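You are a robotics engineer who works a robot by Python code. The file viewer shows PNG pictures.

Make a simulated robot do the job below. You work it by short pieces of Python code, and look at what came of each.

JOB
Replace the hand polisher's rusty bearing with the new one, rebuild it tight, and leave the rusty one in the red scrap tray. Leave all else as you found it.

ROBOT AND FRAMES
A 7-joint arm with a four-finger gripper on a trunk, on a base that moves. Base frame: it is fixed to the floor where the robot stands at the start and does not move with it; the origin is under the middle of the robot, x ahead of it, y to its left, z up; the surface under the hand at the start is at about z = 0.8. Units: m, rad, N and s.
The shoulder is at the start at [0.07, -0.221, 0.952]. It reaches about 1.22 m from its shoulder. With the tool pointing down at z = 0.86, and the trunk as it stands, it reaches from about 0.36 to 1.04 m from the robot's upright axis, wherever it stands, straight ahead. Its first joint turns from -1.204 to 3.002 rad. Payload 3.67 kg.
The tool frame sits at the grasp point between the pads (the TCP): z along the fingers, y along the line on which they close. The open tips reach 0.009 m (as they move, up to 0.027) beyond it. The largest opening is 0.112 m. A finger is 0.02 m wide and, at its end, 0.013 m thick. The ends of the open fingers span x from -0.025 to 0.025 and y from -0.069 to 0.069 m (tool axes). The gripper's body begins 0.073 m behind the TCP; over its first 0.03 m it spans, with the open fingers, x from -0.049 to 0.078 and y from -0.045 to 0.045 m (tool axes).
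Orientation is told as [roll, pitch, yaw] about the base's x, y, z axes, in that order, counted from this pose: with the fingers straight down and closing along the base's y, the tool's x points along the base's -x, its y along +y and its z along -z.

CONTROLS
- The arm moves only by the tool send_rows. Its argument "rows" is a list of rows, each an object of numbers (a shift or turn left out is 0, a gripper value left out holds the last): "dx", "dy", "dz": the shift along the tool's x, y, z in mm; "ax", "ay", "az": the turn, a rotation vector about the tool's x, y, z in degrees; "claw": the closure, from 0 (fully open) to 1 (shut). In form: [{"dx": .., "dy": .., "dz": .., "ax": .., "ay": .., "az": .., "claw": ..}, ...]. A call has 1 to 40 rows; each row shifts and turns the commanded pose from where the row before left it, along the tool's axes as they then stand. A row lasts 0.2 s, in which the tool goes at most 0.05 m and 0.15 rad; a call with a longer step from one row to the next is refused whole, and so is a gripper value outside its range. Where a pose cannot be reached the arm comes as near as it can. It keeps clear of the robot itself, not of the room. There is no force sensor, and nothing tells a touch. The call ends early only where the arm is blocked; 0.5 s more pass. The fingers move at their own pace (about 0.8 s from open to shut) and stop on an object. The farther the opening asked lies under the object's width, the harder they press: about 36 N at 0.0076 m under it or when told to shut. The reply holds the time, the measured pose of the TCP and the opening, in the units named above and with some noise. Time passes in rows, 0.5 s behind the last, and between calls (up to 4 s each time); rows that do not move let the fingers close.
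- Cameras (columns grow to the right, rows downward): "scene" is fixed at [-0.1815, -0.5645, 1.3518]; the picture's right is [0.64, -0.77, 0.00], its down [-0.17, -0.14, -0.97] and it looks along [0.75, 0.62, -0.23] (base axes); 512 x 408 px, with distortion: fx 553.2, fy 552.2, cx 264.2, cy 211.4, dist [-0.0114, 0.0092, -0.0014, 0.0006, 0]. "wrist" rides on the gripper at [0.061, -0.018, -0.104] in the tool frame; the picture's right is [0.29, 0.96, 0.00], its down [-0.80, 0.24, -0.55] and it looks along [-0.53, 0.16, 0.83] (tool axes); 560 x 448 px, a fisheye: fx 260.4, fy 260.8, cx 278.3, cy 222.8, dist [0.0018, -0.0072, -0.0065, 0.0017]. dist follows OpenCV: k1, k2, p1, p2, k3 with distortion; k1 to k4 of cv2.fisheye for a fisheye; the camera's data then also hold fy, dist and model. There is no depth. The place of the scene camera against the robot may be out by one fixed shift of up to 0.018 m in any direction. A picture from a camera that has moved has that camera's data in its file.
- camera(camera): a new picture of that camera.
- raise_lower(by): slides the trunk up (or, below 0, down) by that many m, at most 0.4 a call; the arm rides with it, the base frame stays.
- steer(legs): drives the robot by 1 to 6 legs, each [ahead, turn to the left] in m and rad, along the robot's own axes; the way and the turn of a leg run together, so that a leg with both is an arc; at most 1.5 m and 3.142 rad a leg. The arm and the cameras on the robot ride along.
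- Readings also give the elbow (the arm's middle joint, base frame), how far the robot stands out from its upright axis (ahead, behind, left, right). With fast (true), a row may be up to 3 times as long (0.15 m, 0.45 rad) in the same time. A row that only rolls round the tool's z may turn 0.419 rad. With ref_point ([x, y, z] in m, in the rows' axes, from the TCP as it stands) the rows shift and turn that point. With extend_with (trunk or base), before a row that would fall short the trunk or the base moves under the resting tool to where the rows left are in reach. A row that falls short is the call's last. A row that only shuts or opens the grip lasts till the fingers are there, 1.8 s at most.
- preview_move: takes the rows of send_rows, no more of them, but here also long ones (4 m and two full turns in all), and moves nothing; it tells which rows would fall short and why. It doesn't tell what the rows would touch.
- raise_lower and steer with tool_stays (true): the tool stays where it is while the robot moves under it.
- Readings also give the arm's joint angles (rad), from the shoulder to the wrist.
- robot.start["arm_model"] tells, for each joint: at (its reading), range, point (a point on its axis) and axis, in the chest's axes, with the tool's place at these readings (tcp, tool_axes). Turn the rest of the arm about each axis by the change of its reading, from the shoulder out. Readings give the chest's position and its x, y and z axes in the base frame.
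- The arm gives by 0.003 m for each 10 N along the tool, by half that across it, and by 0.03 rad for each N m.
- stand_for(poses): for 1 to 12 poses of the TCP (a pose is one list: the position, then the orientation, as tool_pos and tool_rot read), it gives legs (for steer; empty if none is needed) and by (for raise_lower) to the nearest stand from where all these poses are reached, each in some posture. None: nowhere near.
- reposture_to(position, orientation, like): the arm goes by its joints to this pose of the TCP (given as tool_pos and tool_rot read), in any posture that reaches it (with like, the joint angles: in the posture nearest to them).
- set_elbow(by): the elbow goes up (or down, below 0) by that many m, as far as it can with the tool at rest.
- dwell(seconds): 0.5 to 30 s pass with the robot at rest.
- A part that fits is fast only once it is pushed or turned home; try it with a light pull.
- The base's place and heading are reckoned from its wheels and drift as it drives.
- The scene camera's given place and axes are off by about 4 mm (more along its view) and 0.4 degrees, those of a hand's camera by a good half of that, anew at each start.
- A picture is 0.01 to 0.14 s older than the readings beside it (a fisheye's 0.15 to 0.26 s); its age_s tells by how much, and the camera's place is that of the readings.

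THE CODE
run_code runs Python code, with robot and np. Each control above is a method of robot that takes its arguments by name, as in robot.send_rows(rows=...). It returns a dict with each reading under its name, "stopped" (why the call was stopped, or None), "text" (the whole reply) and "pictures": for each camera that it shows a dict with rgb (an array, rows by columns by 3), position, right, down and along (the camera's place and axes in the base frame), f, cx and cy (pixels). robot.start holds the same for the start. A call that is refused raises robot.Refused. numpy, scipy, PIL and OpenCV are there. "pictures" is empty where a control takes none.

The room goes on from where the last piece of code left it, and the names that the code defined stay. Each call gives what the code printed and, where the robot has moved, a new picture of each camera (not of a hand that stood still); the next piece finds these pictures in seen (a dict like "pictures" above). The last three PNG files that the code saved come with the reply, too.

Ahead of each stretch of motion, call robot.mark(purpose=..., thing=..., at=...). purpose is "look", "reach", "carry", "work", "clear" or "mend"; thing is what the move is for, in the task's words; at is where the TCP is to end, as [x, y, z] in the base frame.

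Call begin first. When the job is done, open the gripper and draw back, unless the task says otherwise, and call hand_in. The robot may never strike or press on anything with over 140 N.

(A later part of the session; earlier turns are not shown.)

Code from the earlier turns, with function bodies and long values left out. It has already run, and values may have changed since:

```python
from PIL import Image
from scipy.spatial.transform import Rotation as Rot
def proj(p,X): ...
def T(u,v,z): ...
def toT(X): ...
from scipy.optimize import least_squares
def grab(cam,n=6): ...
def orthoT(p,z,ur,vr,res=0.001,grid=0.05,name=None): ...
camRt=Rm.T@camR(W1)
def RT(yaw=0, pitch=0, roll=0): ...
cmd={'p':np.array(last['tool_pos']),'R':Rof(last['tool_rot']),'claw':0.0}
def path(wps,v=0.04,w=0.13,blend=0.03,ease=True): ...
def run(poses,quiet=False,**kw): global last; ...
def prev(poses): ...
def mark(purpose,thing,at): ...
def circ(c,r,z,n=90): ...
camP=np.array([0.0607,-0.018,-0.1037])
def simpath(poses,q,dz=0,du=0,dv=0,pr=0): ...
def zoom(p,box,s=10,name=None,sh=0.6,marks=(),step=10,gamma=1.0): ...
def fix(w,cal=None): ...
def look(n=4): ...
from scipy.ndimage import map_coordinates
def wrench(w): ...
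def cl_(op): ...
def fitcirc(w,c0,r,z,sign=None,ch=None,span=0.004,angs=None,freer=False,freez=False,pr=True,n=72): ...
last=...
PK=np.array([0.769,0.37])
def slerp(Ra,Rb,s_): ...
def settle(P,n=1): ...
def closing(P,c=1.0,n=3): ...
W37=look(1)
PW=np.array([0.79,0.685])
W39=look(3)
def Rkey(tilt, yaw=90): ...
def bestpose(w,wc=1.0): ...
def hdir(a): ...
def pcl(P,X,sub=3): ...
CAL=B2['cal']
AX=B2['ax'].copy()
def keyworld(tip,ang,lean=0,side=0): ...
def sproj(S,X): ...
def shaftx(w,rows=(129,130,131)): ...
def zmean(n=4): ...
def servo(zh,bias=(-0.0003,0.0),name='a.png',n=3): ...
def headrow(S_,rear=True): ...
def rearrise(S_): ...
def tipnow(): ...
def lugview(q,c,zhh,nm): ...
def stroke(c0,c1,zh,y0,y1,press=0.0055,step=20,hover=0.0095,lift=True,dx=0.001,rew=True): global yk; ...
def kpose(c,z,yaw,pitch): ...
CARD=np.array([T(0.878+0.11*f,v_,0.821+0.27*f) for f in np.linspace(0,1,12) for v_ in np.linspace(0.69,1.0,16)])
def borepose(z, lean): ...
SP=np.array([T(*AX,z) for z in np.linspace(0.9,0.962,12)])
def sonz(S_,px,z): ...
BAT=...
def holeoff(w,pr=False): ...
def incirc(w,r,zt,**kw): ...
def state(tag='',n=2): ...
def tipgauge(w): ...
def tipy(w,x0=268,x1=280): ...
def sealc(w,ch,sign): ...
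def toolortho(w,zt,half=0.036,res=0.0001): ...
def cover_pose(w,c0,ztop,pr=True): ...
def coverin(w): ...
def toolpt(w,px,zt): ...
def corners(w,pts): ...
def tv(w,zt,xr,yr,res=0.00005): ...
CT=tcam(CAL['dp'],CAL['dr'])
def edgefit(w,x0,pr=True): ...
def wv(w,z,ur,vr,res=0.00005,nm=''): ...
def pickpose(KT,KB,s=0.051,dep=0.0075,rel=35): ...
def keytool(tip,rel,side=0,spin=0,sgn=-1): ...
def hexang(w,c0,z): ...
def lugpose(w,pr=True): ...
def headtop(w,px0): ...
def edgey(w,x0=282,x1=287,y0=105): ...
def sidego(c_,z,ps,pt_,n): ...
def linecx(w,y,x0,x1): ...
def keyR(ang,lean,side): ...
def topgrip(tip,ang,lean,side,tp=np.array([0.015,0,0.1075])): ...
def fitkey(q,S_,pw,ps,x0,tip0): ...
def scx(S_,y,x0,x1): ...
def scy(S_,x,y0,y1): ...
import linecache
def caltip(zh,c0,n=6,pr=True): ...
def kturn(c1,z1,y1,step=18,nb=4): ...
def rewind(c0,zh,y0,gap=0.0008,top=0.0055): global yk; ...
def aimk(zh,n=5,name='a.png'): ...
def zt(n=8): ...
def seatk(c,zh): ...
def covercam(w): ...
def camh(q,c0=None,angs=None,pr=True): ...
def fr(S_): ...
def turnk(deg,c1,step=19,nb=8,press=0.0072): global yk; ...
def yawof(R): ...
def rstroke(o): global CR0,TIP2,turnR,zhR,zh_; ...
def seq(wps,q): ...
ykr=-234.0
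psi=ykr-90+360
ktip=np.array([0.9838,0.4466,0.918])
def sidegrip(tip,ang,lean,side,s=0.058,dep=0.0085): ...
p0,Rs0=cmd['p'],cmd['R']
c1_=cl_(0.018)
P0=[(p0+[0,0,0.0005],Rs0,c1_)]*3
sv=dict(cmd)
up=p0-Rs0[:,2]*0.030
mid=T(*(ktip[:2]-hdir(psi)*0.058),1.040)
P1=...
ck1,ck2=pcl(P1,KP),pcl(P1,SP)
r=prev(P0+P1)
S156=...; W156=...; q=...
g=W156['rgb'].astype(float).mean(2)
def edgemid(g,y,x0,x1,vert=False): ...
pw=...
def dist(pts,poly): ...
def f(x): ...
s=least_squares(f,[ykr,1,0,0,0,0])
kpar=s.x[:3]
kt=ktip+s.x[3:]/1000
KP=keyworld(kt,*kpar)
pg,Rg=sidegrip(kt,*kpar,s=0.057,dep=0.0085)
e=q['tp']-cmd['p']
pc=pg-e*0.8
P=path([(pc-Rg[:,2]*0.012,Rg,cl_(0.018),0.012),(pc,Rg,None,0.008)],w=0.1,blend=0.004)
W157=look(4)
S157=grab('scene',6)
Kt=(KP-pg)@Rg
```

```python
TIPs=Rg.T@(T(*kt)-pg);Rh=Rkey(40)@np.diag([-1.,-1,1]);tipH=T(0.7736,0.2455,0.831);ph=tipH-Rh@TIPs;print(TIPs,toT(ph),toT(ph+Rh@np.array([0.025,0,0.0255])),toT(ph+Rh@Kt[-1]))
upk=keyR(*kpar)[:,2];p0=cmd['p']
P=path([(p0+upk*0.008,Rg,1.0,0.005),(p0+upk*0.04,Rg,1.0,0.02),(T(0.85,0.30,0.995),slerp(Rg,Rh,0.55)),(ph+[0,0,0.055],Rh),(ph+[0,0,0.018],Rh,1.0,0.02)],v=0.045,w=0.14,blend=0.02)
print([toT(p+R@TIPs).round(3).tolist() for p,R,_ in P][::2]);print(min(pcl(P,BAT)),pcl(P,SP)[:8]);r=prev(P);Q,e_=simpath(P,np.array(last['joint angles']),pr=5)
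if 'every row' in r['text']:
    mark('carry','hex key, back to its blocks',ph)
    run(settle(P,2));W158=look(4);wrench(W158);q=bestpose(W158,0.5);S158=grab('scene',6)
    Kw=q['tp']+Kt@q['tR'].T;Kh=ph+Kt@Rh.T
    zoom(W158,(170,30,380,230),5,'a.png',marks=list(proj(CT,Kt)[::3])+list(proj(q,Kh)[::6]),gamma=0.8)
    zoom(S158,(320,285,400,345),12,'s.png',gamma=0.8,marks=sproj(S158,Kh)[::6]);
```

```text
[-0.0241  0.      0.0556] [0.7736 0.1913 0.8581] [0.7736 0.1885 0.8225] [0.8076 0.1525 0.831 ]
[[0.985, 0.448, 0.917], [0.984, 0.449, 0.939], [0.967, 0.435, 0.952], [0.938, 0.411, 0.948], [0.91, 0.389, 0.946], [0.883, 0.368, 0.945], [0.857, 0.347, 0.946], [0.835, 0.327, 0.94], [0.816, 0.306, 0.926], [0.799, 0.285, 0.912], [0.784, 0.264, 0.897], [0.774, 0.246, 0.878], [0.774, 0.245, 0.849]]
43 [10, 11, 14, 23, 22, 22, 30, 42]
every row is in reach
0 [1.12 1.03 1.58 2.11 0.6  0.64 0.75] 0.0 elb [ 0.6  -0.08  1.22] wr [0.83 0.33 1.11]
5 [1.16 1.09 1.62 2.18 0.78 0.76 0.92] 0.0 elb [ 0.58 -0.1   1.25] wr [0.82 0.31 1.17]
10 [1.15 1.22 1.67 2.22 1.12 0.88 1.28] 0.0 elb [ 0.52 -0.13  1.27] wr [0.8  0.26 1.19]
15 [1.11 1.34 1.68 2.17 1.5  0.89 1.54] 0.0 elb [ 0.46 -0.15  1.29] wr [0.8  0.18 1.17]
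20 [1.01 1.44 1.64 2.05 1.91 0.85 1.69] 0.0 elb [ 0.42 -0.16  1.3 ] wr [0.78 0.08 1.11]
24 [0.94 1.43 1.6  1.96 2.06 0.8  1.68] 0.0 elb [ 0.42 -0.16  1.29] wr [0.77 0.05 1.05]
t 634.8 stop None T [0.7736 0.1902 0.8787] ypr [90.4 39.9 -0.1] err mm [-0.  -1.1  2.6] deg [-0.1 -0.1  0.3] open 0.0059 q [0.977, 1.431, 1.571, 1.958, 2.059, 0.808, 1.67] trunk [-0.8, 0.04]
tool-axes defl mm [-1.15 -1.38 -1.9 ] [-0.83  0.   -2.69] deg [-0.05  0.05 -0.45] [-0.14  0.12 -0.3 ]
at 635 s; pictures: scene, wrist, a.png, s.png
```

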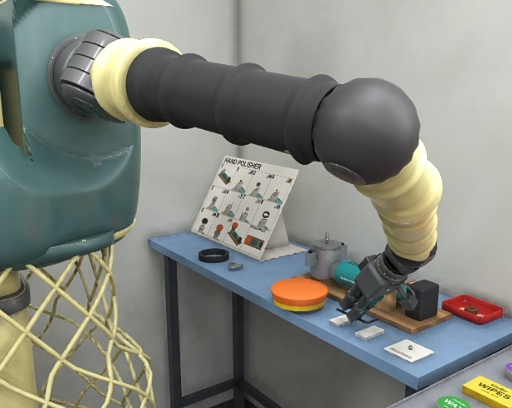

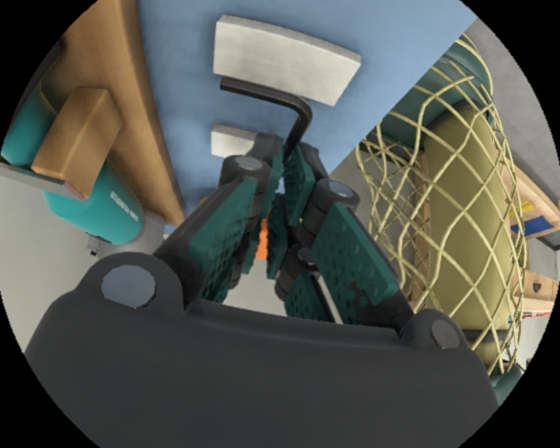

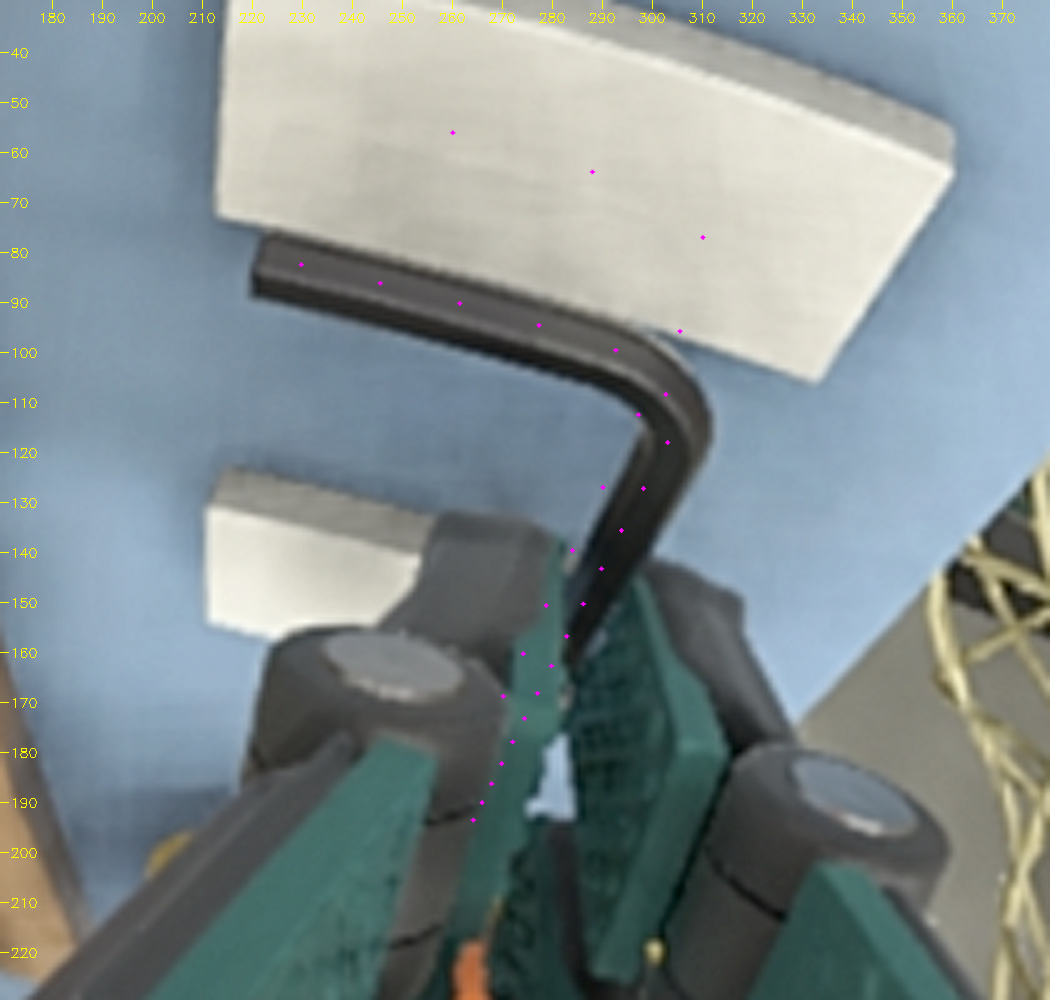

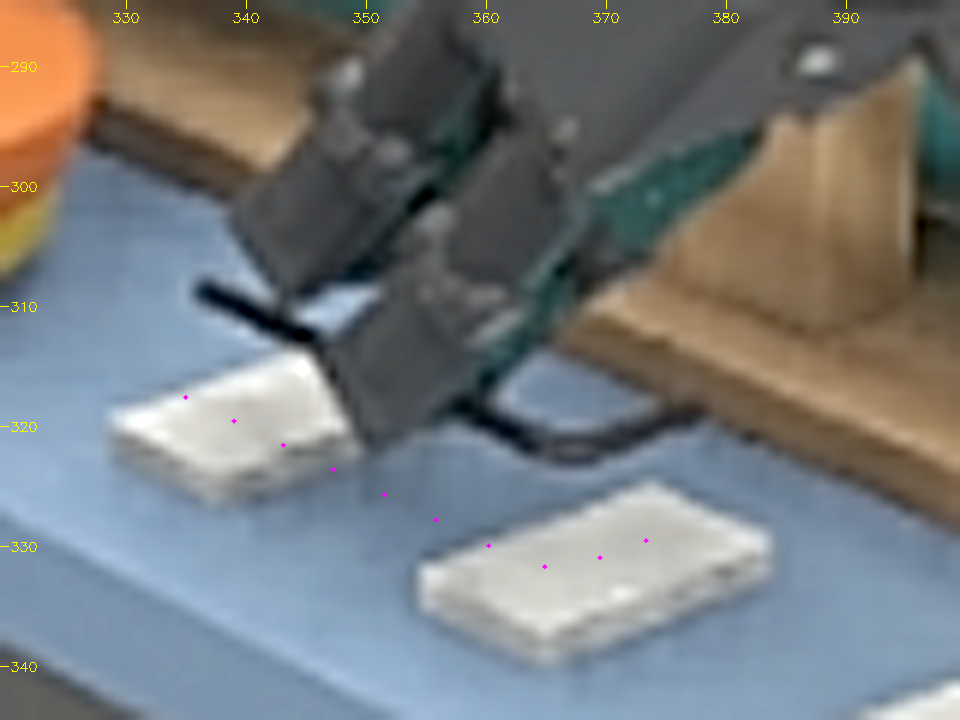

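```python
pl=ph+T(0,0.0008,-0.0027)
P=path([(pl+[0,0,0.005],Rh,1.0,0.012),(pl,Rh,1.0,0.004)],blend=0.002)
run(settle(P,1));W159=look(3);wrench(W159)
mark('clear','hex key',pl+[0,0,0.03])
c1_=cl_(0.017)
run([(pl,Rh,c1_),(pl,Rh,c1_),(pl+[0,0,0.0005],Rh,c1_)]);W160=look(3);S160=grab('scene',6)
Image.fromarray(np.hstack([zoom(w_,(200,40,370,200),5,gamma=0.8) for w_ in(W159,W160)])).save('a.png')
zoom(S160,(320,285,400,345),12,'s.png',gamma=0.8,marks=sproj(S160,Kh)[::6]);
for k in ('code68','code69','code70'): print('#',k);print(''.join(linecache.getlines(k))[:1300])
```

```text
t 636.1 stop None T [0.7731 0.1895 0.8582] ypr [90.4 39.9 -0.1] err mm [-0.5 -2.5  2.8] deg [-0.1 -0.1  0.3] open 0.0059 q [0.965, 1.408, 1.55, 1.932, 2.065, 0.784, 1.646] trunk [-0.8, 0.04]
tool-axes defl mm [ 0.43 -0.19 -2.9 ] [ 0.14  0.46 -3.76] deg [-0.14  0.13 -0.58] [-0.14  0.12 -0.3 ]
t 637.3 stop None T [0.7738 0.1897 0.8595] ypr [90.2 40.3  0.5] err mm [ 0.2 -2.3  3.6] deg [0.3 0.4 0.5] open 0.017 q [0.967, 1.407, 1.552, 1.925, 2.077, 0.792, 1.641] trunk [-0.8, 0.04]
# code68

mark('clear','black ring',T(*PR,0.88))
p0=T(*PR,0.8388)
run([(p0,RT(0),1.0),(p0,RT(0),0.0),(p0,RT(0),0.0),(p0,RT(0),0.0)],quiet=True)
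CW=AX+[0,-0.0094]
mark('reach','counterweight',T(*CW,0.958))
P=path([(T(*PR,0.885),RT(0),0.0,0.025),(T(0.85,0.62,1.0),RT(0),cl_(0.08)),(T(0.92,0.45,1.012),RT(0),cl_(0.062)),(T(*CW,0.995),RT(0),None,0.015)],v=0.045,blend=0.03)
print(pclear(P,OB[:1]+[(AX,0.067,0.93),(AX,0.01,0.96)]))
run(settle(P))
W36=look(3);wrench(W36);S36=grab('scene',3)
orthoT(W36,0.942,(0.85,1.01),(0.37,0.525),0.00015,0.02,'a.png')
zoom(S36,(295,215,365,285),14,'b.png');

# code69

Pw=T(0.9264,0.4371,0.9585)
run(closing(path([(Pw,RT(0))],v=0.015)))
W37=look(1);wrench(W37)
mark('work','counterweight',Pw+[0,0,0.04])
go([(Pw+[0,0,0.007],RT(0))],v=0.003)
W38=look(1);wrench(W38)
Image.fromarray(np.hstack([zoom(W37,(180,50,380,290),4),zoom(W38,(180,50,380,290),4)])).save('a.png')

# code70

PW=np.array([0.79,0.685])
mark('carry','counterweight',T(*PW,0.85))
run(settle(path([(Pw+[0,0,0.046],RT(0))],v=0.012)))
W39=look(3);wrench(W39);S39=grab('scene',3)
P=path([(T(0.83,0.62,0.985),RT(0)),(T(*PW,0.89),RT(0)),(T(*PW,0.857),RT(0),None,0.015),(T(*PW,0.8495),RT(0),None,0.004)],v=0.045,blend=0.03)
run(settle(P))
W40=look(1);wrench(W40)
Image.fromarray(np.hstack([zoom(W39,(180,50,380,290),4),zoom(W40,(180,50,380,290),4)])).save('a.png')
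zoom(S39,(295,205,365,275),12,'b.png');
at 637 s; pictures: scene, wrist, a.png, s.png
```

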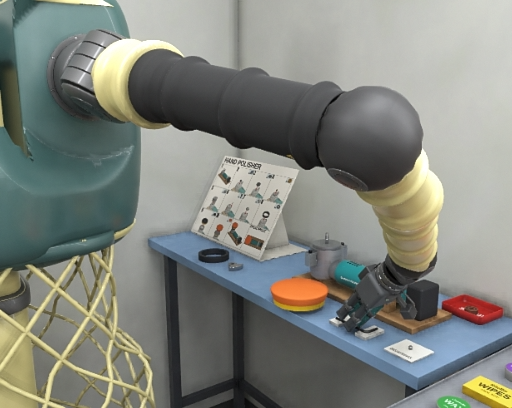

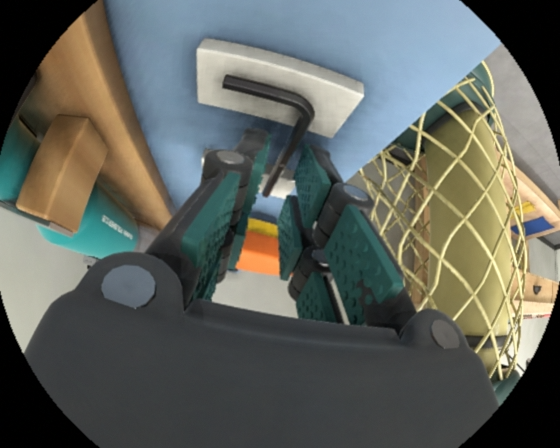

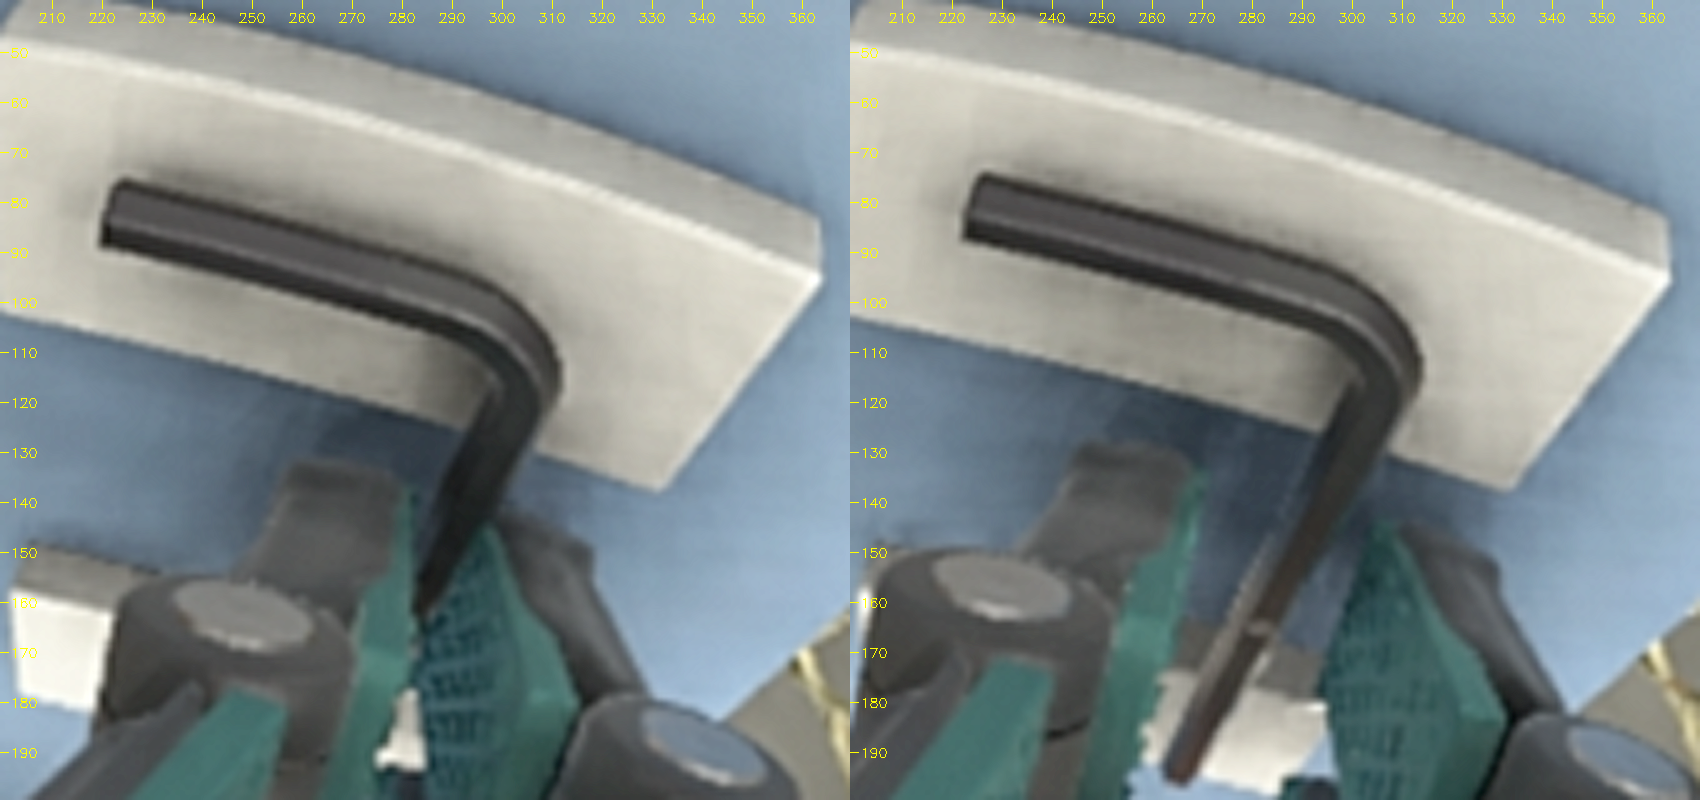

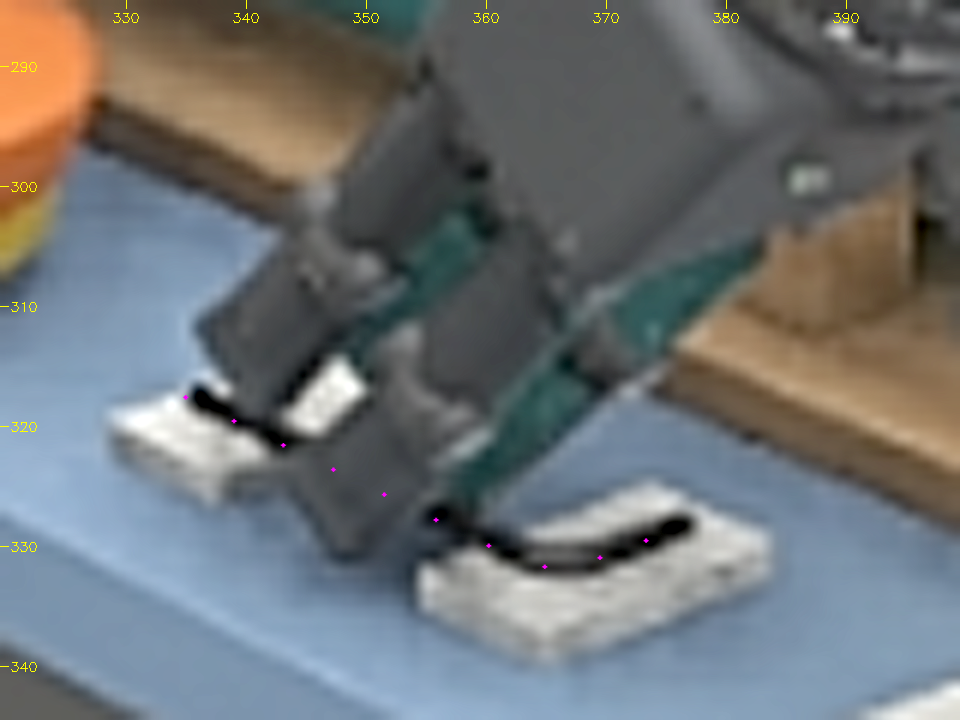

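```python
def rollpath(wps,**kw): return path(wps,**kw)
p0=cmd['p']
A=path([(p0+[0,0,0.03],Rh,None,0.014),(T(0.778,0.225,0.94),RT(-265,18),cl_(0.03),0.03),(T(0.782,0.36,0.96),RT(-180,2),cl_(0.045)),(T(0.786,0.51,0.955),RT(-90),cl_(0.055)),(T(0.79,0.665,0.935),RT(-4),cl_(0.06)),(T(*PW,0.885),RT(0),None,0.02)],v=0.04,w=0.36,blend=0.025)
PKp=np.array([T(PK[0]+r_*np.cos(a_),PK[1]+r_*np.sin(a_),0.866) for r_ in(0,0.03,0.065) for a_ in np.linspace(0,6.28,16)])
print(len(A),min(pcl(A,PKp)),min(pcl(A,SP)),min(pcl(A,CARD)),min(pcl(A,BAT)));r=prev(A);Q,e_=simpath(A,np.array(last['joint angles']),pr=4)
print(np.round(np.abs(np.diff(Q,axis=0)).max(0),2))
```

```text
21 57 86 73 60
every row is in reach
0 [0.97 1.41 1.55 1.94 2.06 0.78 1.66] 0.0 elb [ 0.42 -0.16  1.28] wr [0.77 0.05 1.03]
4 [1.14 1.36 1.59 2.16 1.52 1.1  2.18] 0.0 elb [ 0.46 -0.15  1.29] wr [0.79 0.17 1.15]
8 [1.28 1.03 1.5  2.25 1.29 1.43 1.27] 0.0 elb [ 0.61 -0.08  1.26] wr [0.79 0.36 1.18]
12 [1.37 0.74 1.39 2.21 1.26 1.41 0.13] 0.0 elb [0.72 0.02 1.26] wr [0.79 0.49 1.18]
16 [ 1.44  0.41  1.29  2.05  1.31  1.34 -1.11] 0.0 elb [0.81 0.17 1.28] wr [0.79 0.64 1.16]
20 [ 1.4   0.3   1.24  1.94  1.27  1.28 -1.42] 0.0 elb [0.82 0.23 1.25] wr [0.79 0.69 1.11]
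[0.07 0.08 0.04 0.09 0.27 0.15 0.32]
at 637 s; pictures: scene, wrist
```

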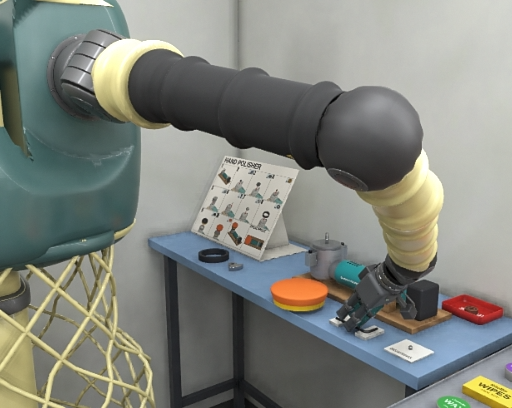

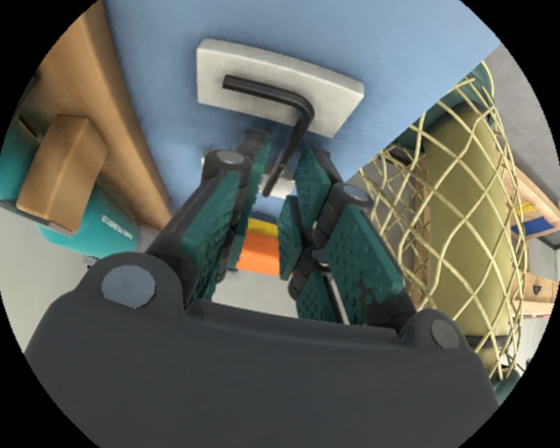

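```python
A=path([(p0+[0,0,0.03],Rh,None,0.014),(T(0.778,0.225,0.94),RT(-265,20),cl_(0.03),0.02),(T(0.782,0.36,0.96),RT(-180,2),cl_(0.045),0.03),(T(0.786,0.51,0.955),RT(-90),cl_(0.055)),(T(0.79,0.665,0.935),RT(-4),cl_(0.06)),(T(*PW,0.882),RT(0),None,0.02)],v=0.04,w=0.36,blend=0.025)
run(A[:2],quiet=True) if False else None
mark('reach','counterweight',T(*PW,0.85))
run(settle(A,2),fast=True);W161=look(4);q=bestpose(W161,0.5);S161=grab('scene',6)
orthoT(q,0.8335,(0.74,0.84),(0.64,0.74),0.0001,0.01,'a.png')
zoom(W161,(200,70,380,260),5,'b.png',gamma=0.8)
```

```text
t 642.4 stop None T [0.7882 0.6838 0.8837] ypr [0.1 0.1 0.1] err mm [-1.8 -1.2  1.7] deg [ 0.1 -0.1  0.1] open 0.0601 q [1.37, 0.309, 1.267, 1.946, 1.248, 1.309, -1.433] trunk [-0.8, 0.04]
at 642 s; pictures: scene, wrist, a.png, b.png
```

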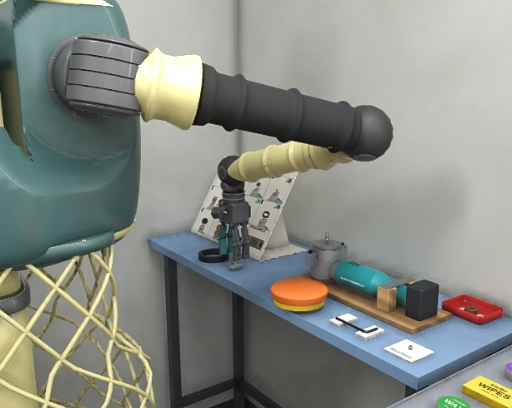

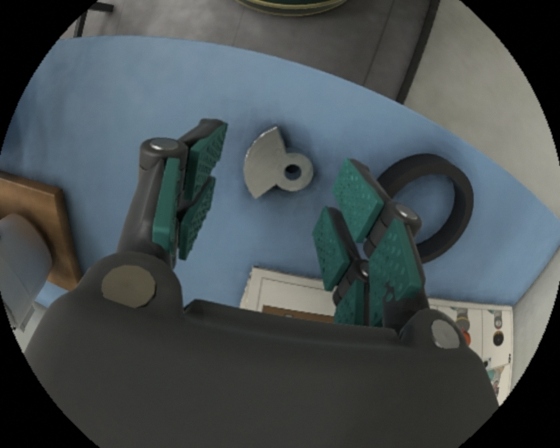

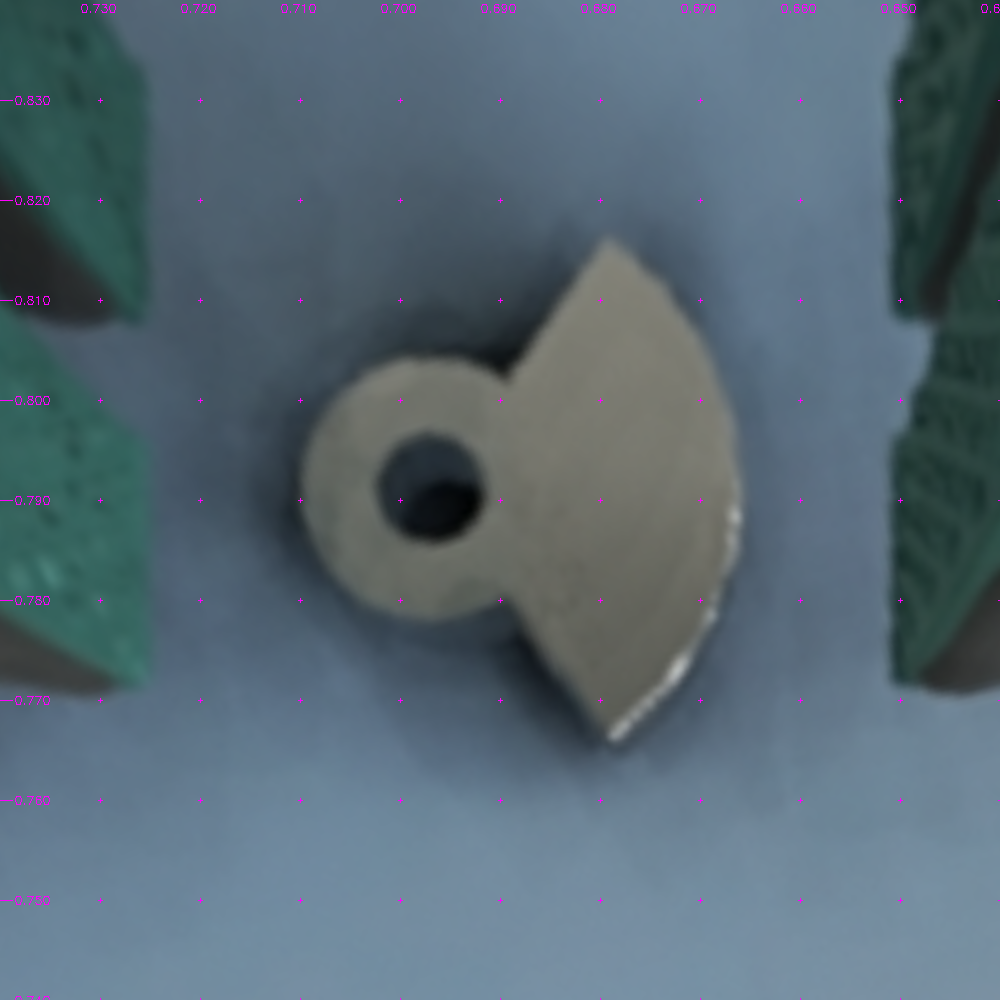

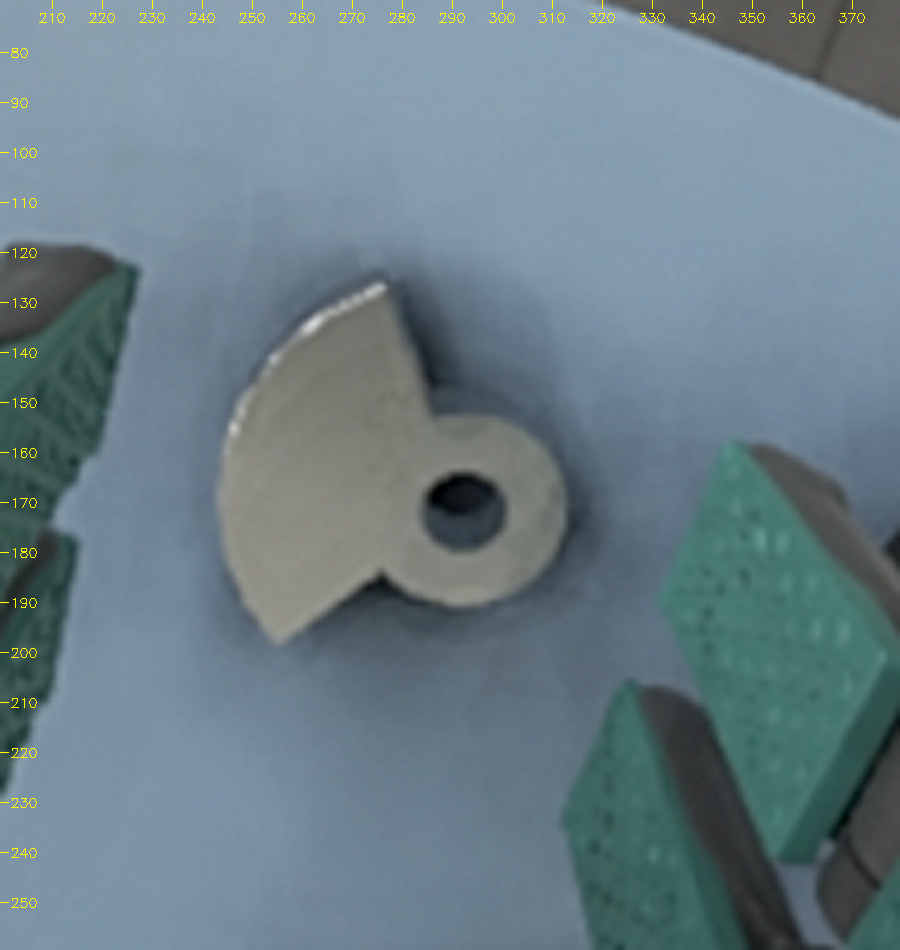

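```python
pw_=T(0.7922,0.6885,0.8485)
run(closing(settle(path([(pw_,RT(0),cl_(0.056),0.016)]),0),n=3));W162=look(3);wrench(W162)
zt_=toT(W162['tp'])[2]-0.8335
b_new=incirc(W162,0.013,0.0175,span=0.003,angs=np.arange(-10,191,8),sign=None)
def borein(w,zt,c0=(0.0,0.0094)):
    q=dict(w);p=T(0.9,0.4,1.0);R=RT(0);q['position']=p+R@(camP+CAL['dp']);M=R@Rot.from_rotvec(CAL['dr']).as_matrix()@camRt;q['right'],q['down'],q['along']=M.T
    b=fitcirc(q,(0.9+c0[0],0.4+c0[1]),0.0054,1.0-zt,pr=False,span=0.002,sign=1,freer=True);return np.round((b['c']-[0.9,0.4])*1000,2),round(b['r'],5)
for n in('W37','W38','W39','W40','W162'): print(n,borein(fix(globals()[n]) if 'tR' not in globals()[n] else globals()[n],0.0175))
Image.fromarray(np.hstack([zoom(w_,(225,130,345,250),6,gamma=0.8) for w_ in(W39,W162)])).save('a.png');print(zt_)
```

```text
t 644.5 stop None T [0.7895 0.686  0.8497] ypr [ 0.1 -0.  -0.1] err mm [-2.7 -2.5  1.2] deg [-0.1 -0.   0.1] open 0.0416 q [1.332, 0.295, 1.241, 1.902, 1.211, 1.281, -1.443] trunk [-0.8, 0.04]
tool-axes defl mm [ 1.83 -1.63 -1.46] [ 2.67 -2.53 -1.2 ] deg [ 0.11  0.1  -0.15] [ 0.06 -0.   -0.09]
W37 (array([1.74, 9.21]), np.float64(0.00585))
W38 (array([-0.67,  8.37]), np.float64(0.00475))
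W39 (array([ 1.59, 10.19]), np.float64(0.00559))
W40 (array([ 1.71, 10.25]), np.float64(0.00555))
W162 (array([0.81, 9.87]), np.float64(0.00548))
0.01645925126064729
at 645 s; pictures: scene, wrist, a.png
```

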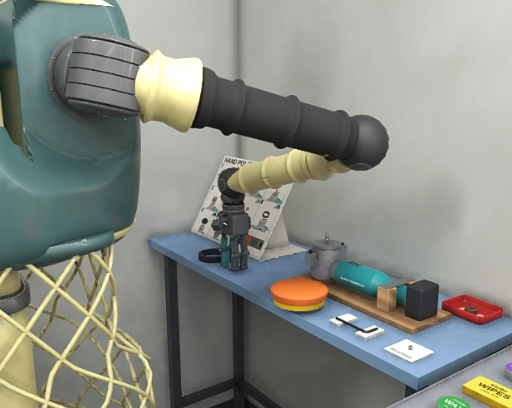

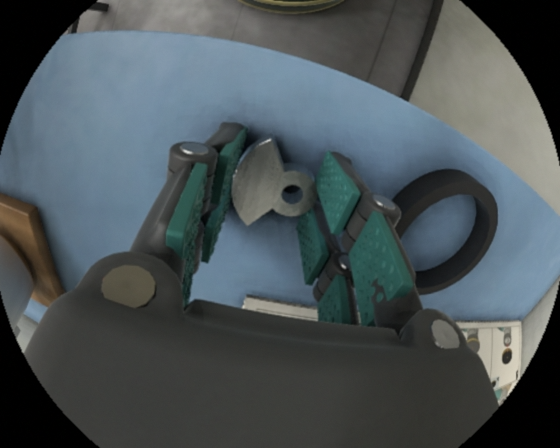

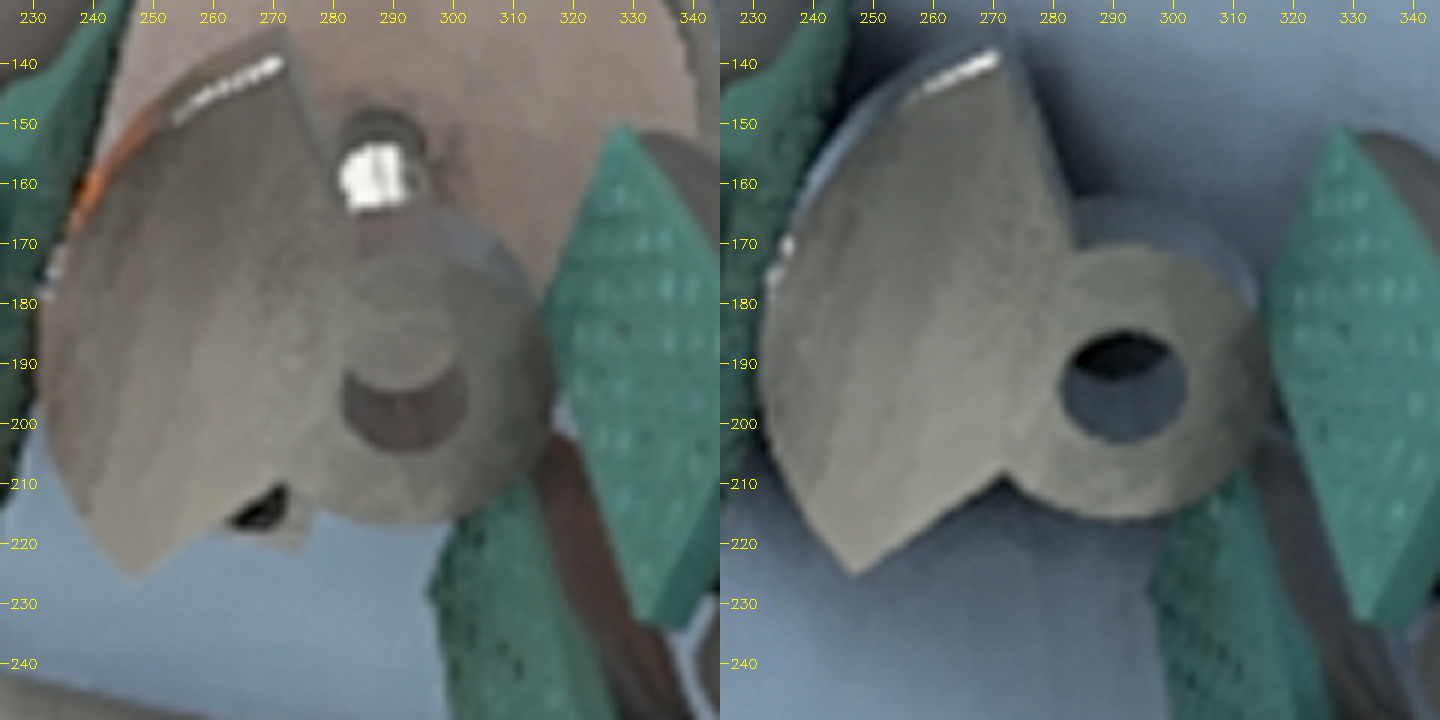

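```python
cw=np.array([0.9268,0.4368]);p0=cmd['p']
P=path([(p0+[0,0,0.04],RT(0),1.0,0.022),(T(0.83,0.61,0.985),RT(0)),(T(0.915,0.46,1.012),RT(0)),(T(*cw,1.006),RT(0),None,0.015),(T(*cw,0.993),RT(0),None,0.008)],v=0.045,blend=0.025)
print(min(pcl(P,CARD)),[toT(p).round(3).tolist() for p,R,c_ in P][6:])
mark('carry','counterweight',T(*cw,0.9585))
run(settle(P,2));W163=look(5);S163=grab('scene',8)
def cwoff(w,angs=None,name='a.png'):
    bo,_=borein(w,0.0175);B=toT(w['tp']+w['tR']@np.array([-bo[0]/1000,bo[1]/1000,0.0175]))
    b=fitcirc(w,AX,0.039,0.928,span=0.003,sign=None,angs=np.arange(128,235,4) if angs is None else angs,pr=True)
    print('bore',B,'off',np.round((b['c']-B[:2])*1000,2))
    if name: zoom(w,(205,85,365,250),6,name,gamma=0.8,marks=list(b['E'])+list(proj(w,circ(b['c'],0.005,0.959,16)))+list(proj(w,circ(b['c'],0.005,0.928,16))))
    return b['c']-B[:2]
o=cwoff(W163);cwoff(fix(W39),name='b.png');cwoff(fix(W37),name=None)
zoom(S163,(305,205,350,255),16,'s.png',gamma=0.8,step=5);
```

```text
60 [[0.869, 0.541, 0.997], [0.891, 0.502, 1.004], [0.913, 0.464, 1.011], [0.921, 0.448, 1.009], [0.926, 0.438, 1.004], [0.927, 0.437, 0.997], [0.927, 0.437, 0.993]]
t 647.6 stop None T [0.926  0.4346 0.9943] ypr [ 0.1 -0.   0.1] err mm [-0.8 -2.2  1.3] deg [0.1 0.  0.1] open 0.0416 q [1.541, 0.764, 1.335, 1.948, 1.456, 1.34, -1.941] trunk [-0.8, 0.04]
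centre [0.9294 0.4466] r 0.039 z 0.928 mad 0.08 27
bore [0.9282 0.4437 0.9777] off [1.17 2.86]
centre [0.9278 0.4453] r 0.039 z 0.928 mad 0.12 27
bore [0.9285 0.4457 0.9861] off [-0.67 -0.44]
centre [0.9284 0.4464] r 0.039 z 0.928 mad 0.08 27
bore [0.9281 0.446  0.94  ] off [0.35 0.4 ]
at 648 s; pictures: scene, wrist, a.png, b.png, s.png
```

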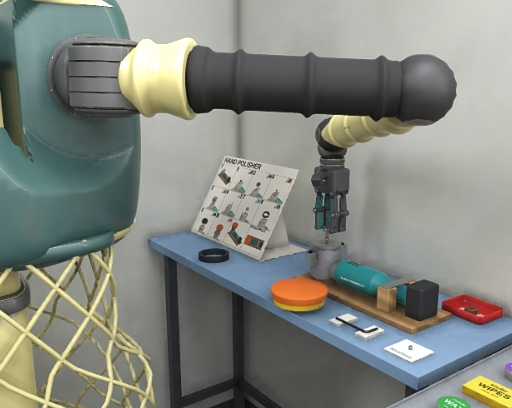

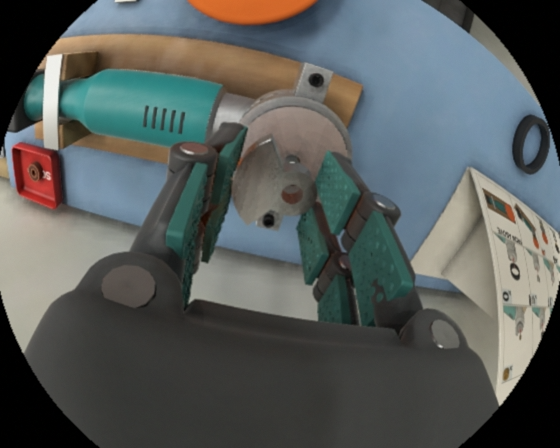

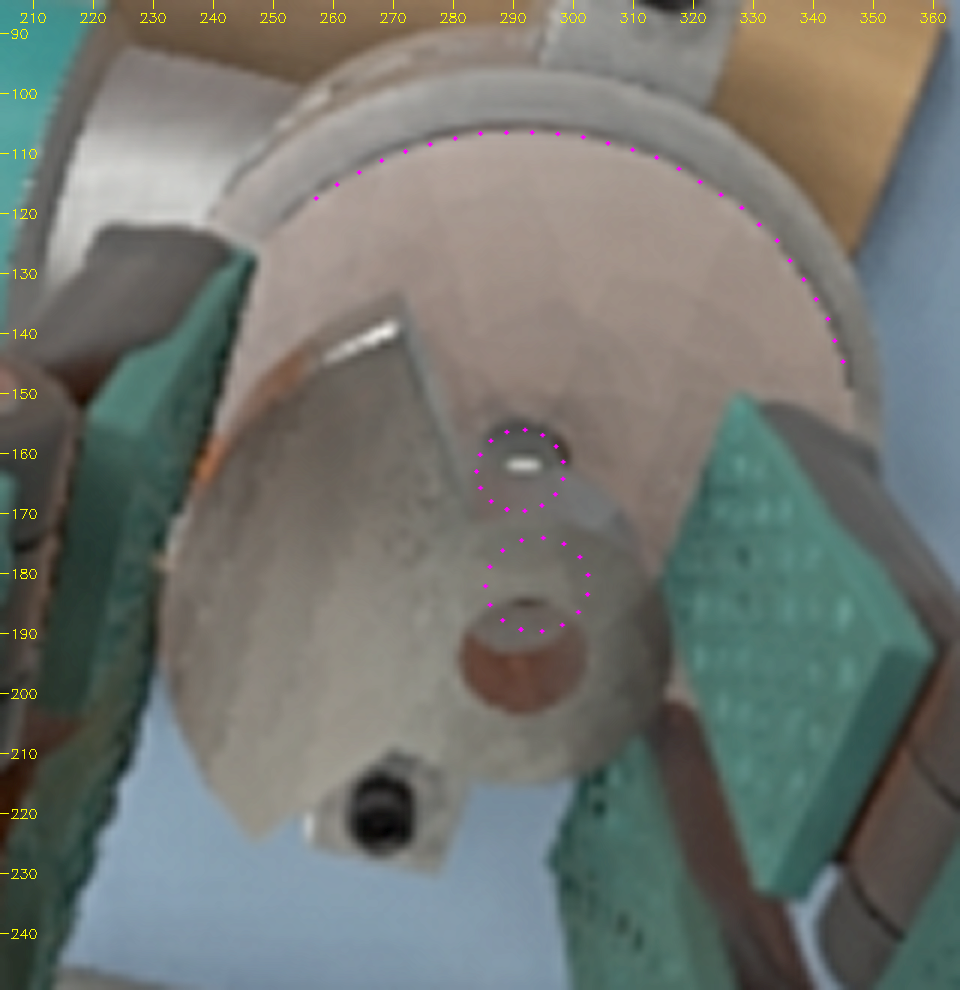

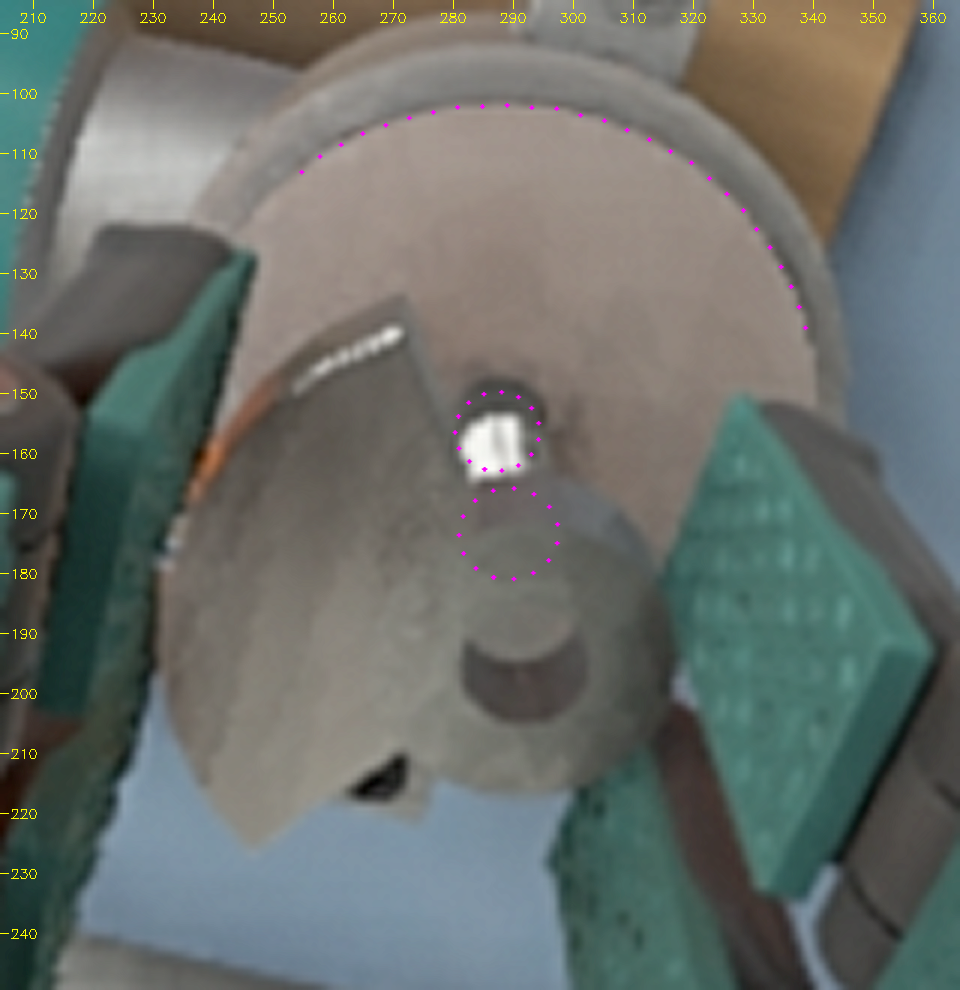

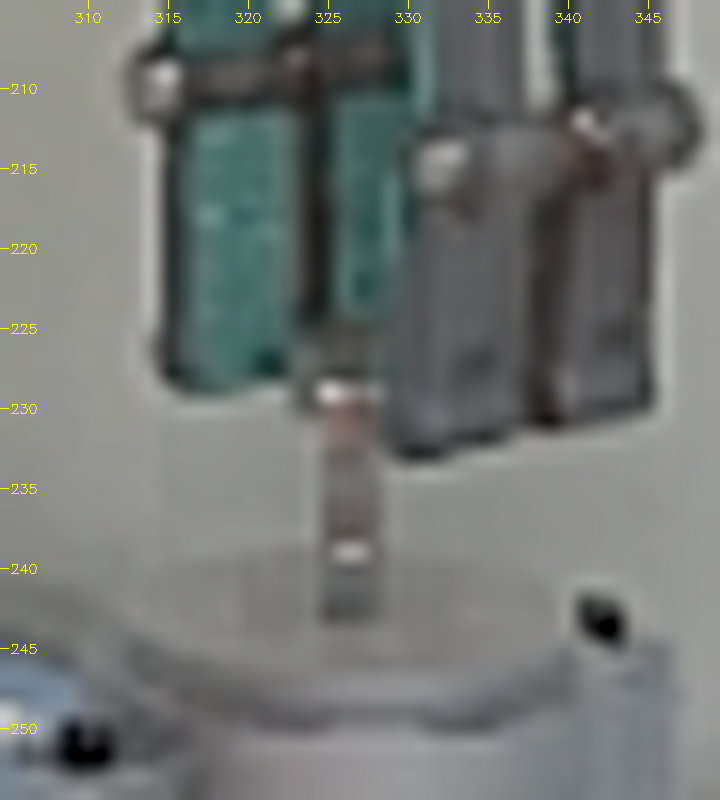

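```python
cw=cw+(o-[0.0003,0.0003])
run([(T(*cw,0.9915),RT(0),1.0),(T(*cw,0.9895),RT(0),1.0),(T(*cw,0.9895),RT(0),1.0)]);W164=look(5);o=cwoff(W164);print(cw)
```

```text
t 648.3 stop None T [0.9267 0.4376 0.9912] ypr [ 0.1 -0.  -0.1] err mm [-0.9 -1.8  1.7] deg [-0.1 -0.   0.1] open 0.0416 q [1.538, 0.757, 1.332, 1.943, 1.452, 1.337, -1.939] trunk [-0.8, 0.04]
centre [0.9294 0.4482] r 0.039 z 0.928 mad 0.1 27
bore [0.929  0.4478 0.9735] off [0.41 0.38]
[0.9277 0.4394]
at 648 s; pictures: scene, wrist, a.png
```

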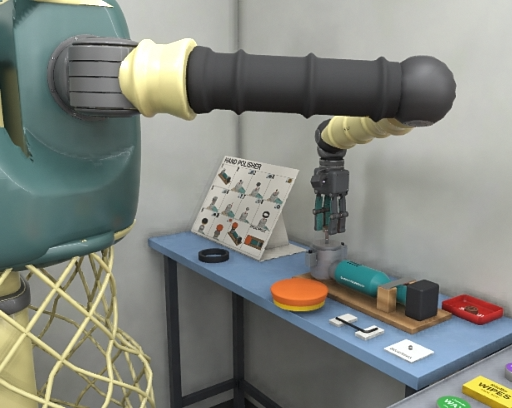

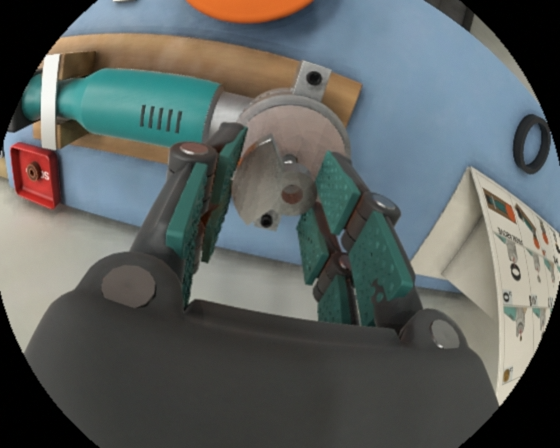

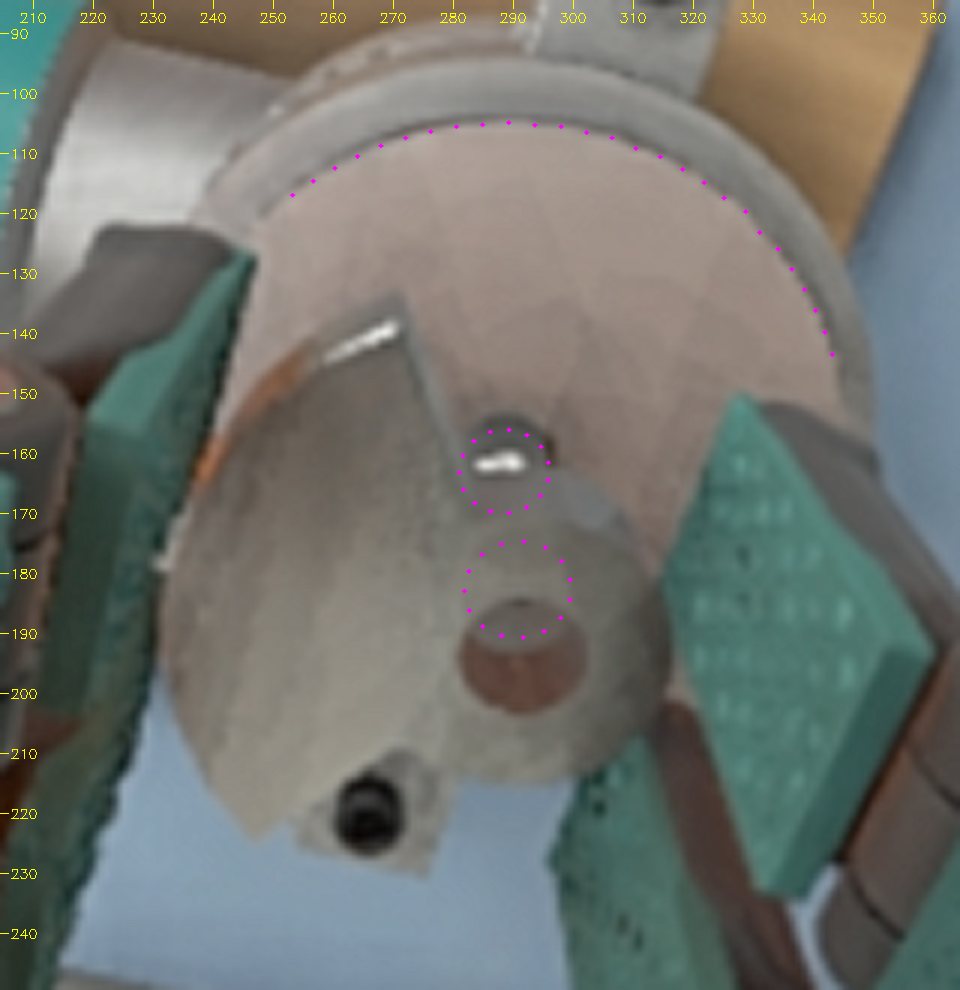

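```python
run([(T(*cw,z_),RT(0),1.0) for z_ in(0.9875,0.9855,0.9835,0.9815)]);W165=look(4);wrench(W165);o=cwoff(W165);print(toT(W165['tp']))
```

```text
t 649.7 stop None T [0.9265 0.4369 0.984 ] ypr [ 0.1 -0.  -0.1] err mm [-1.2 -2.5  2.5] deg [-0.1 -0.   0.1] open 0.0416 q [1.531, 0.756, 1.325, 1.941, 1.443, 1.328, -1.937] trunk [-0.8, 0.04]
tool-axes defl mm [ 1.14 -3.08 -2.39] [ 1.18 -2.48 -2.5 ] deg [ 0.18  0.05 -0.23] [ 0.06 -0.   -0.09]
centre [0.9279 0.4468] r 0.039 z 0.928 mad 0.04 27
bore [0.9272 0.446  0.9664] off [0.72 0.83]
[0.9265 0.4363 0.9839]
at 650 s; pictures: scene, wrist, a.png
```

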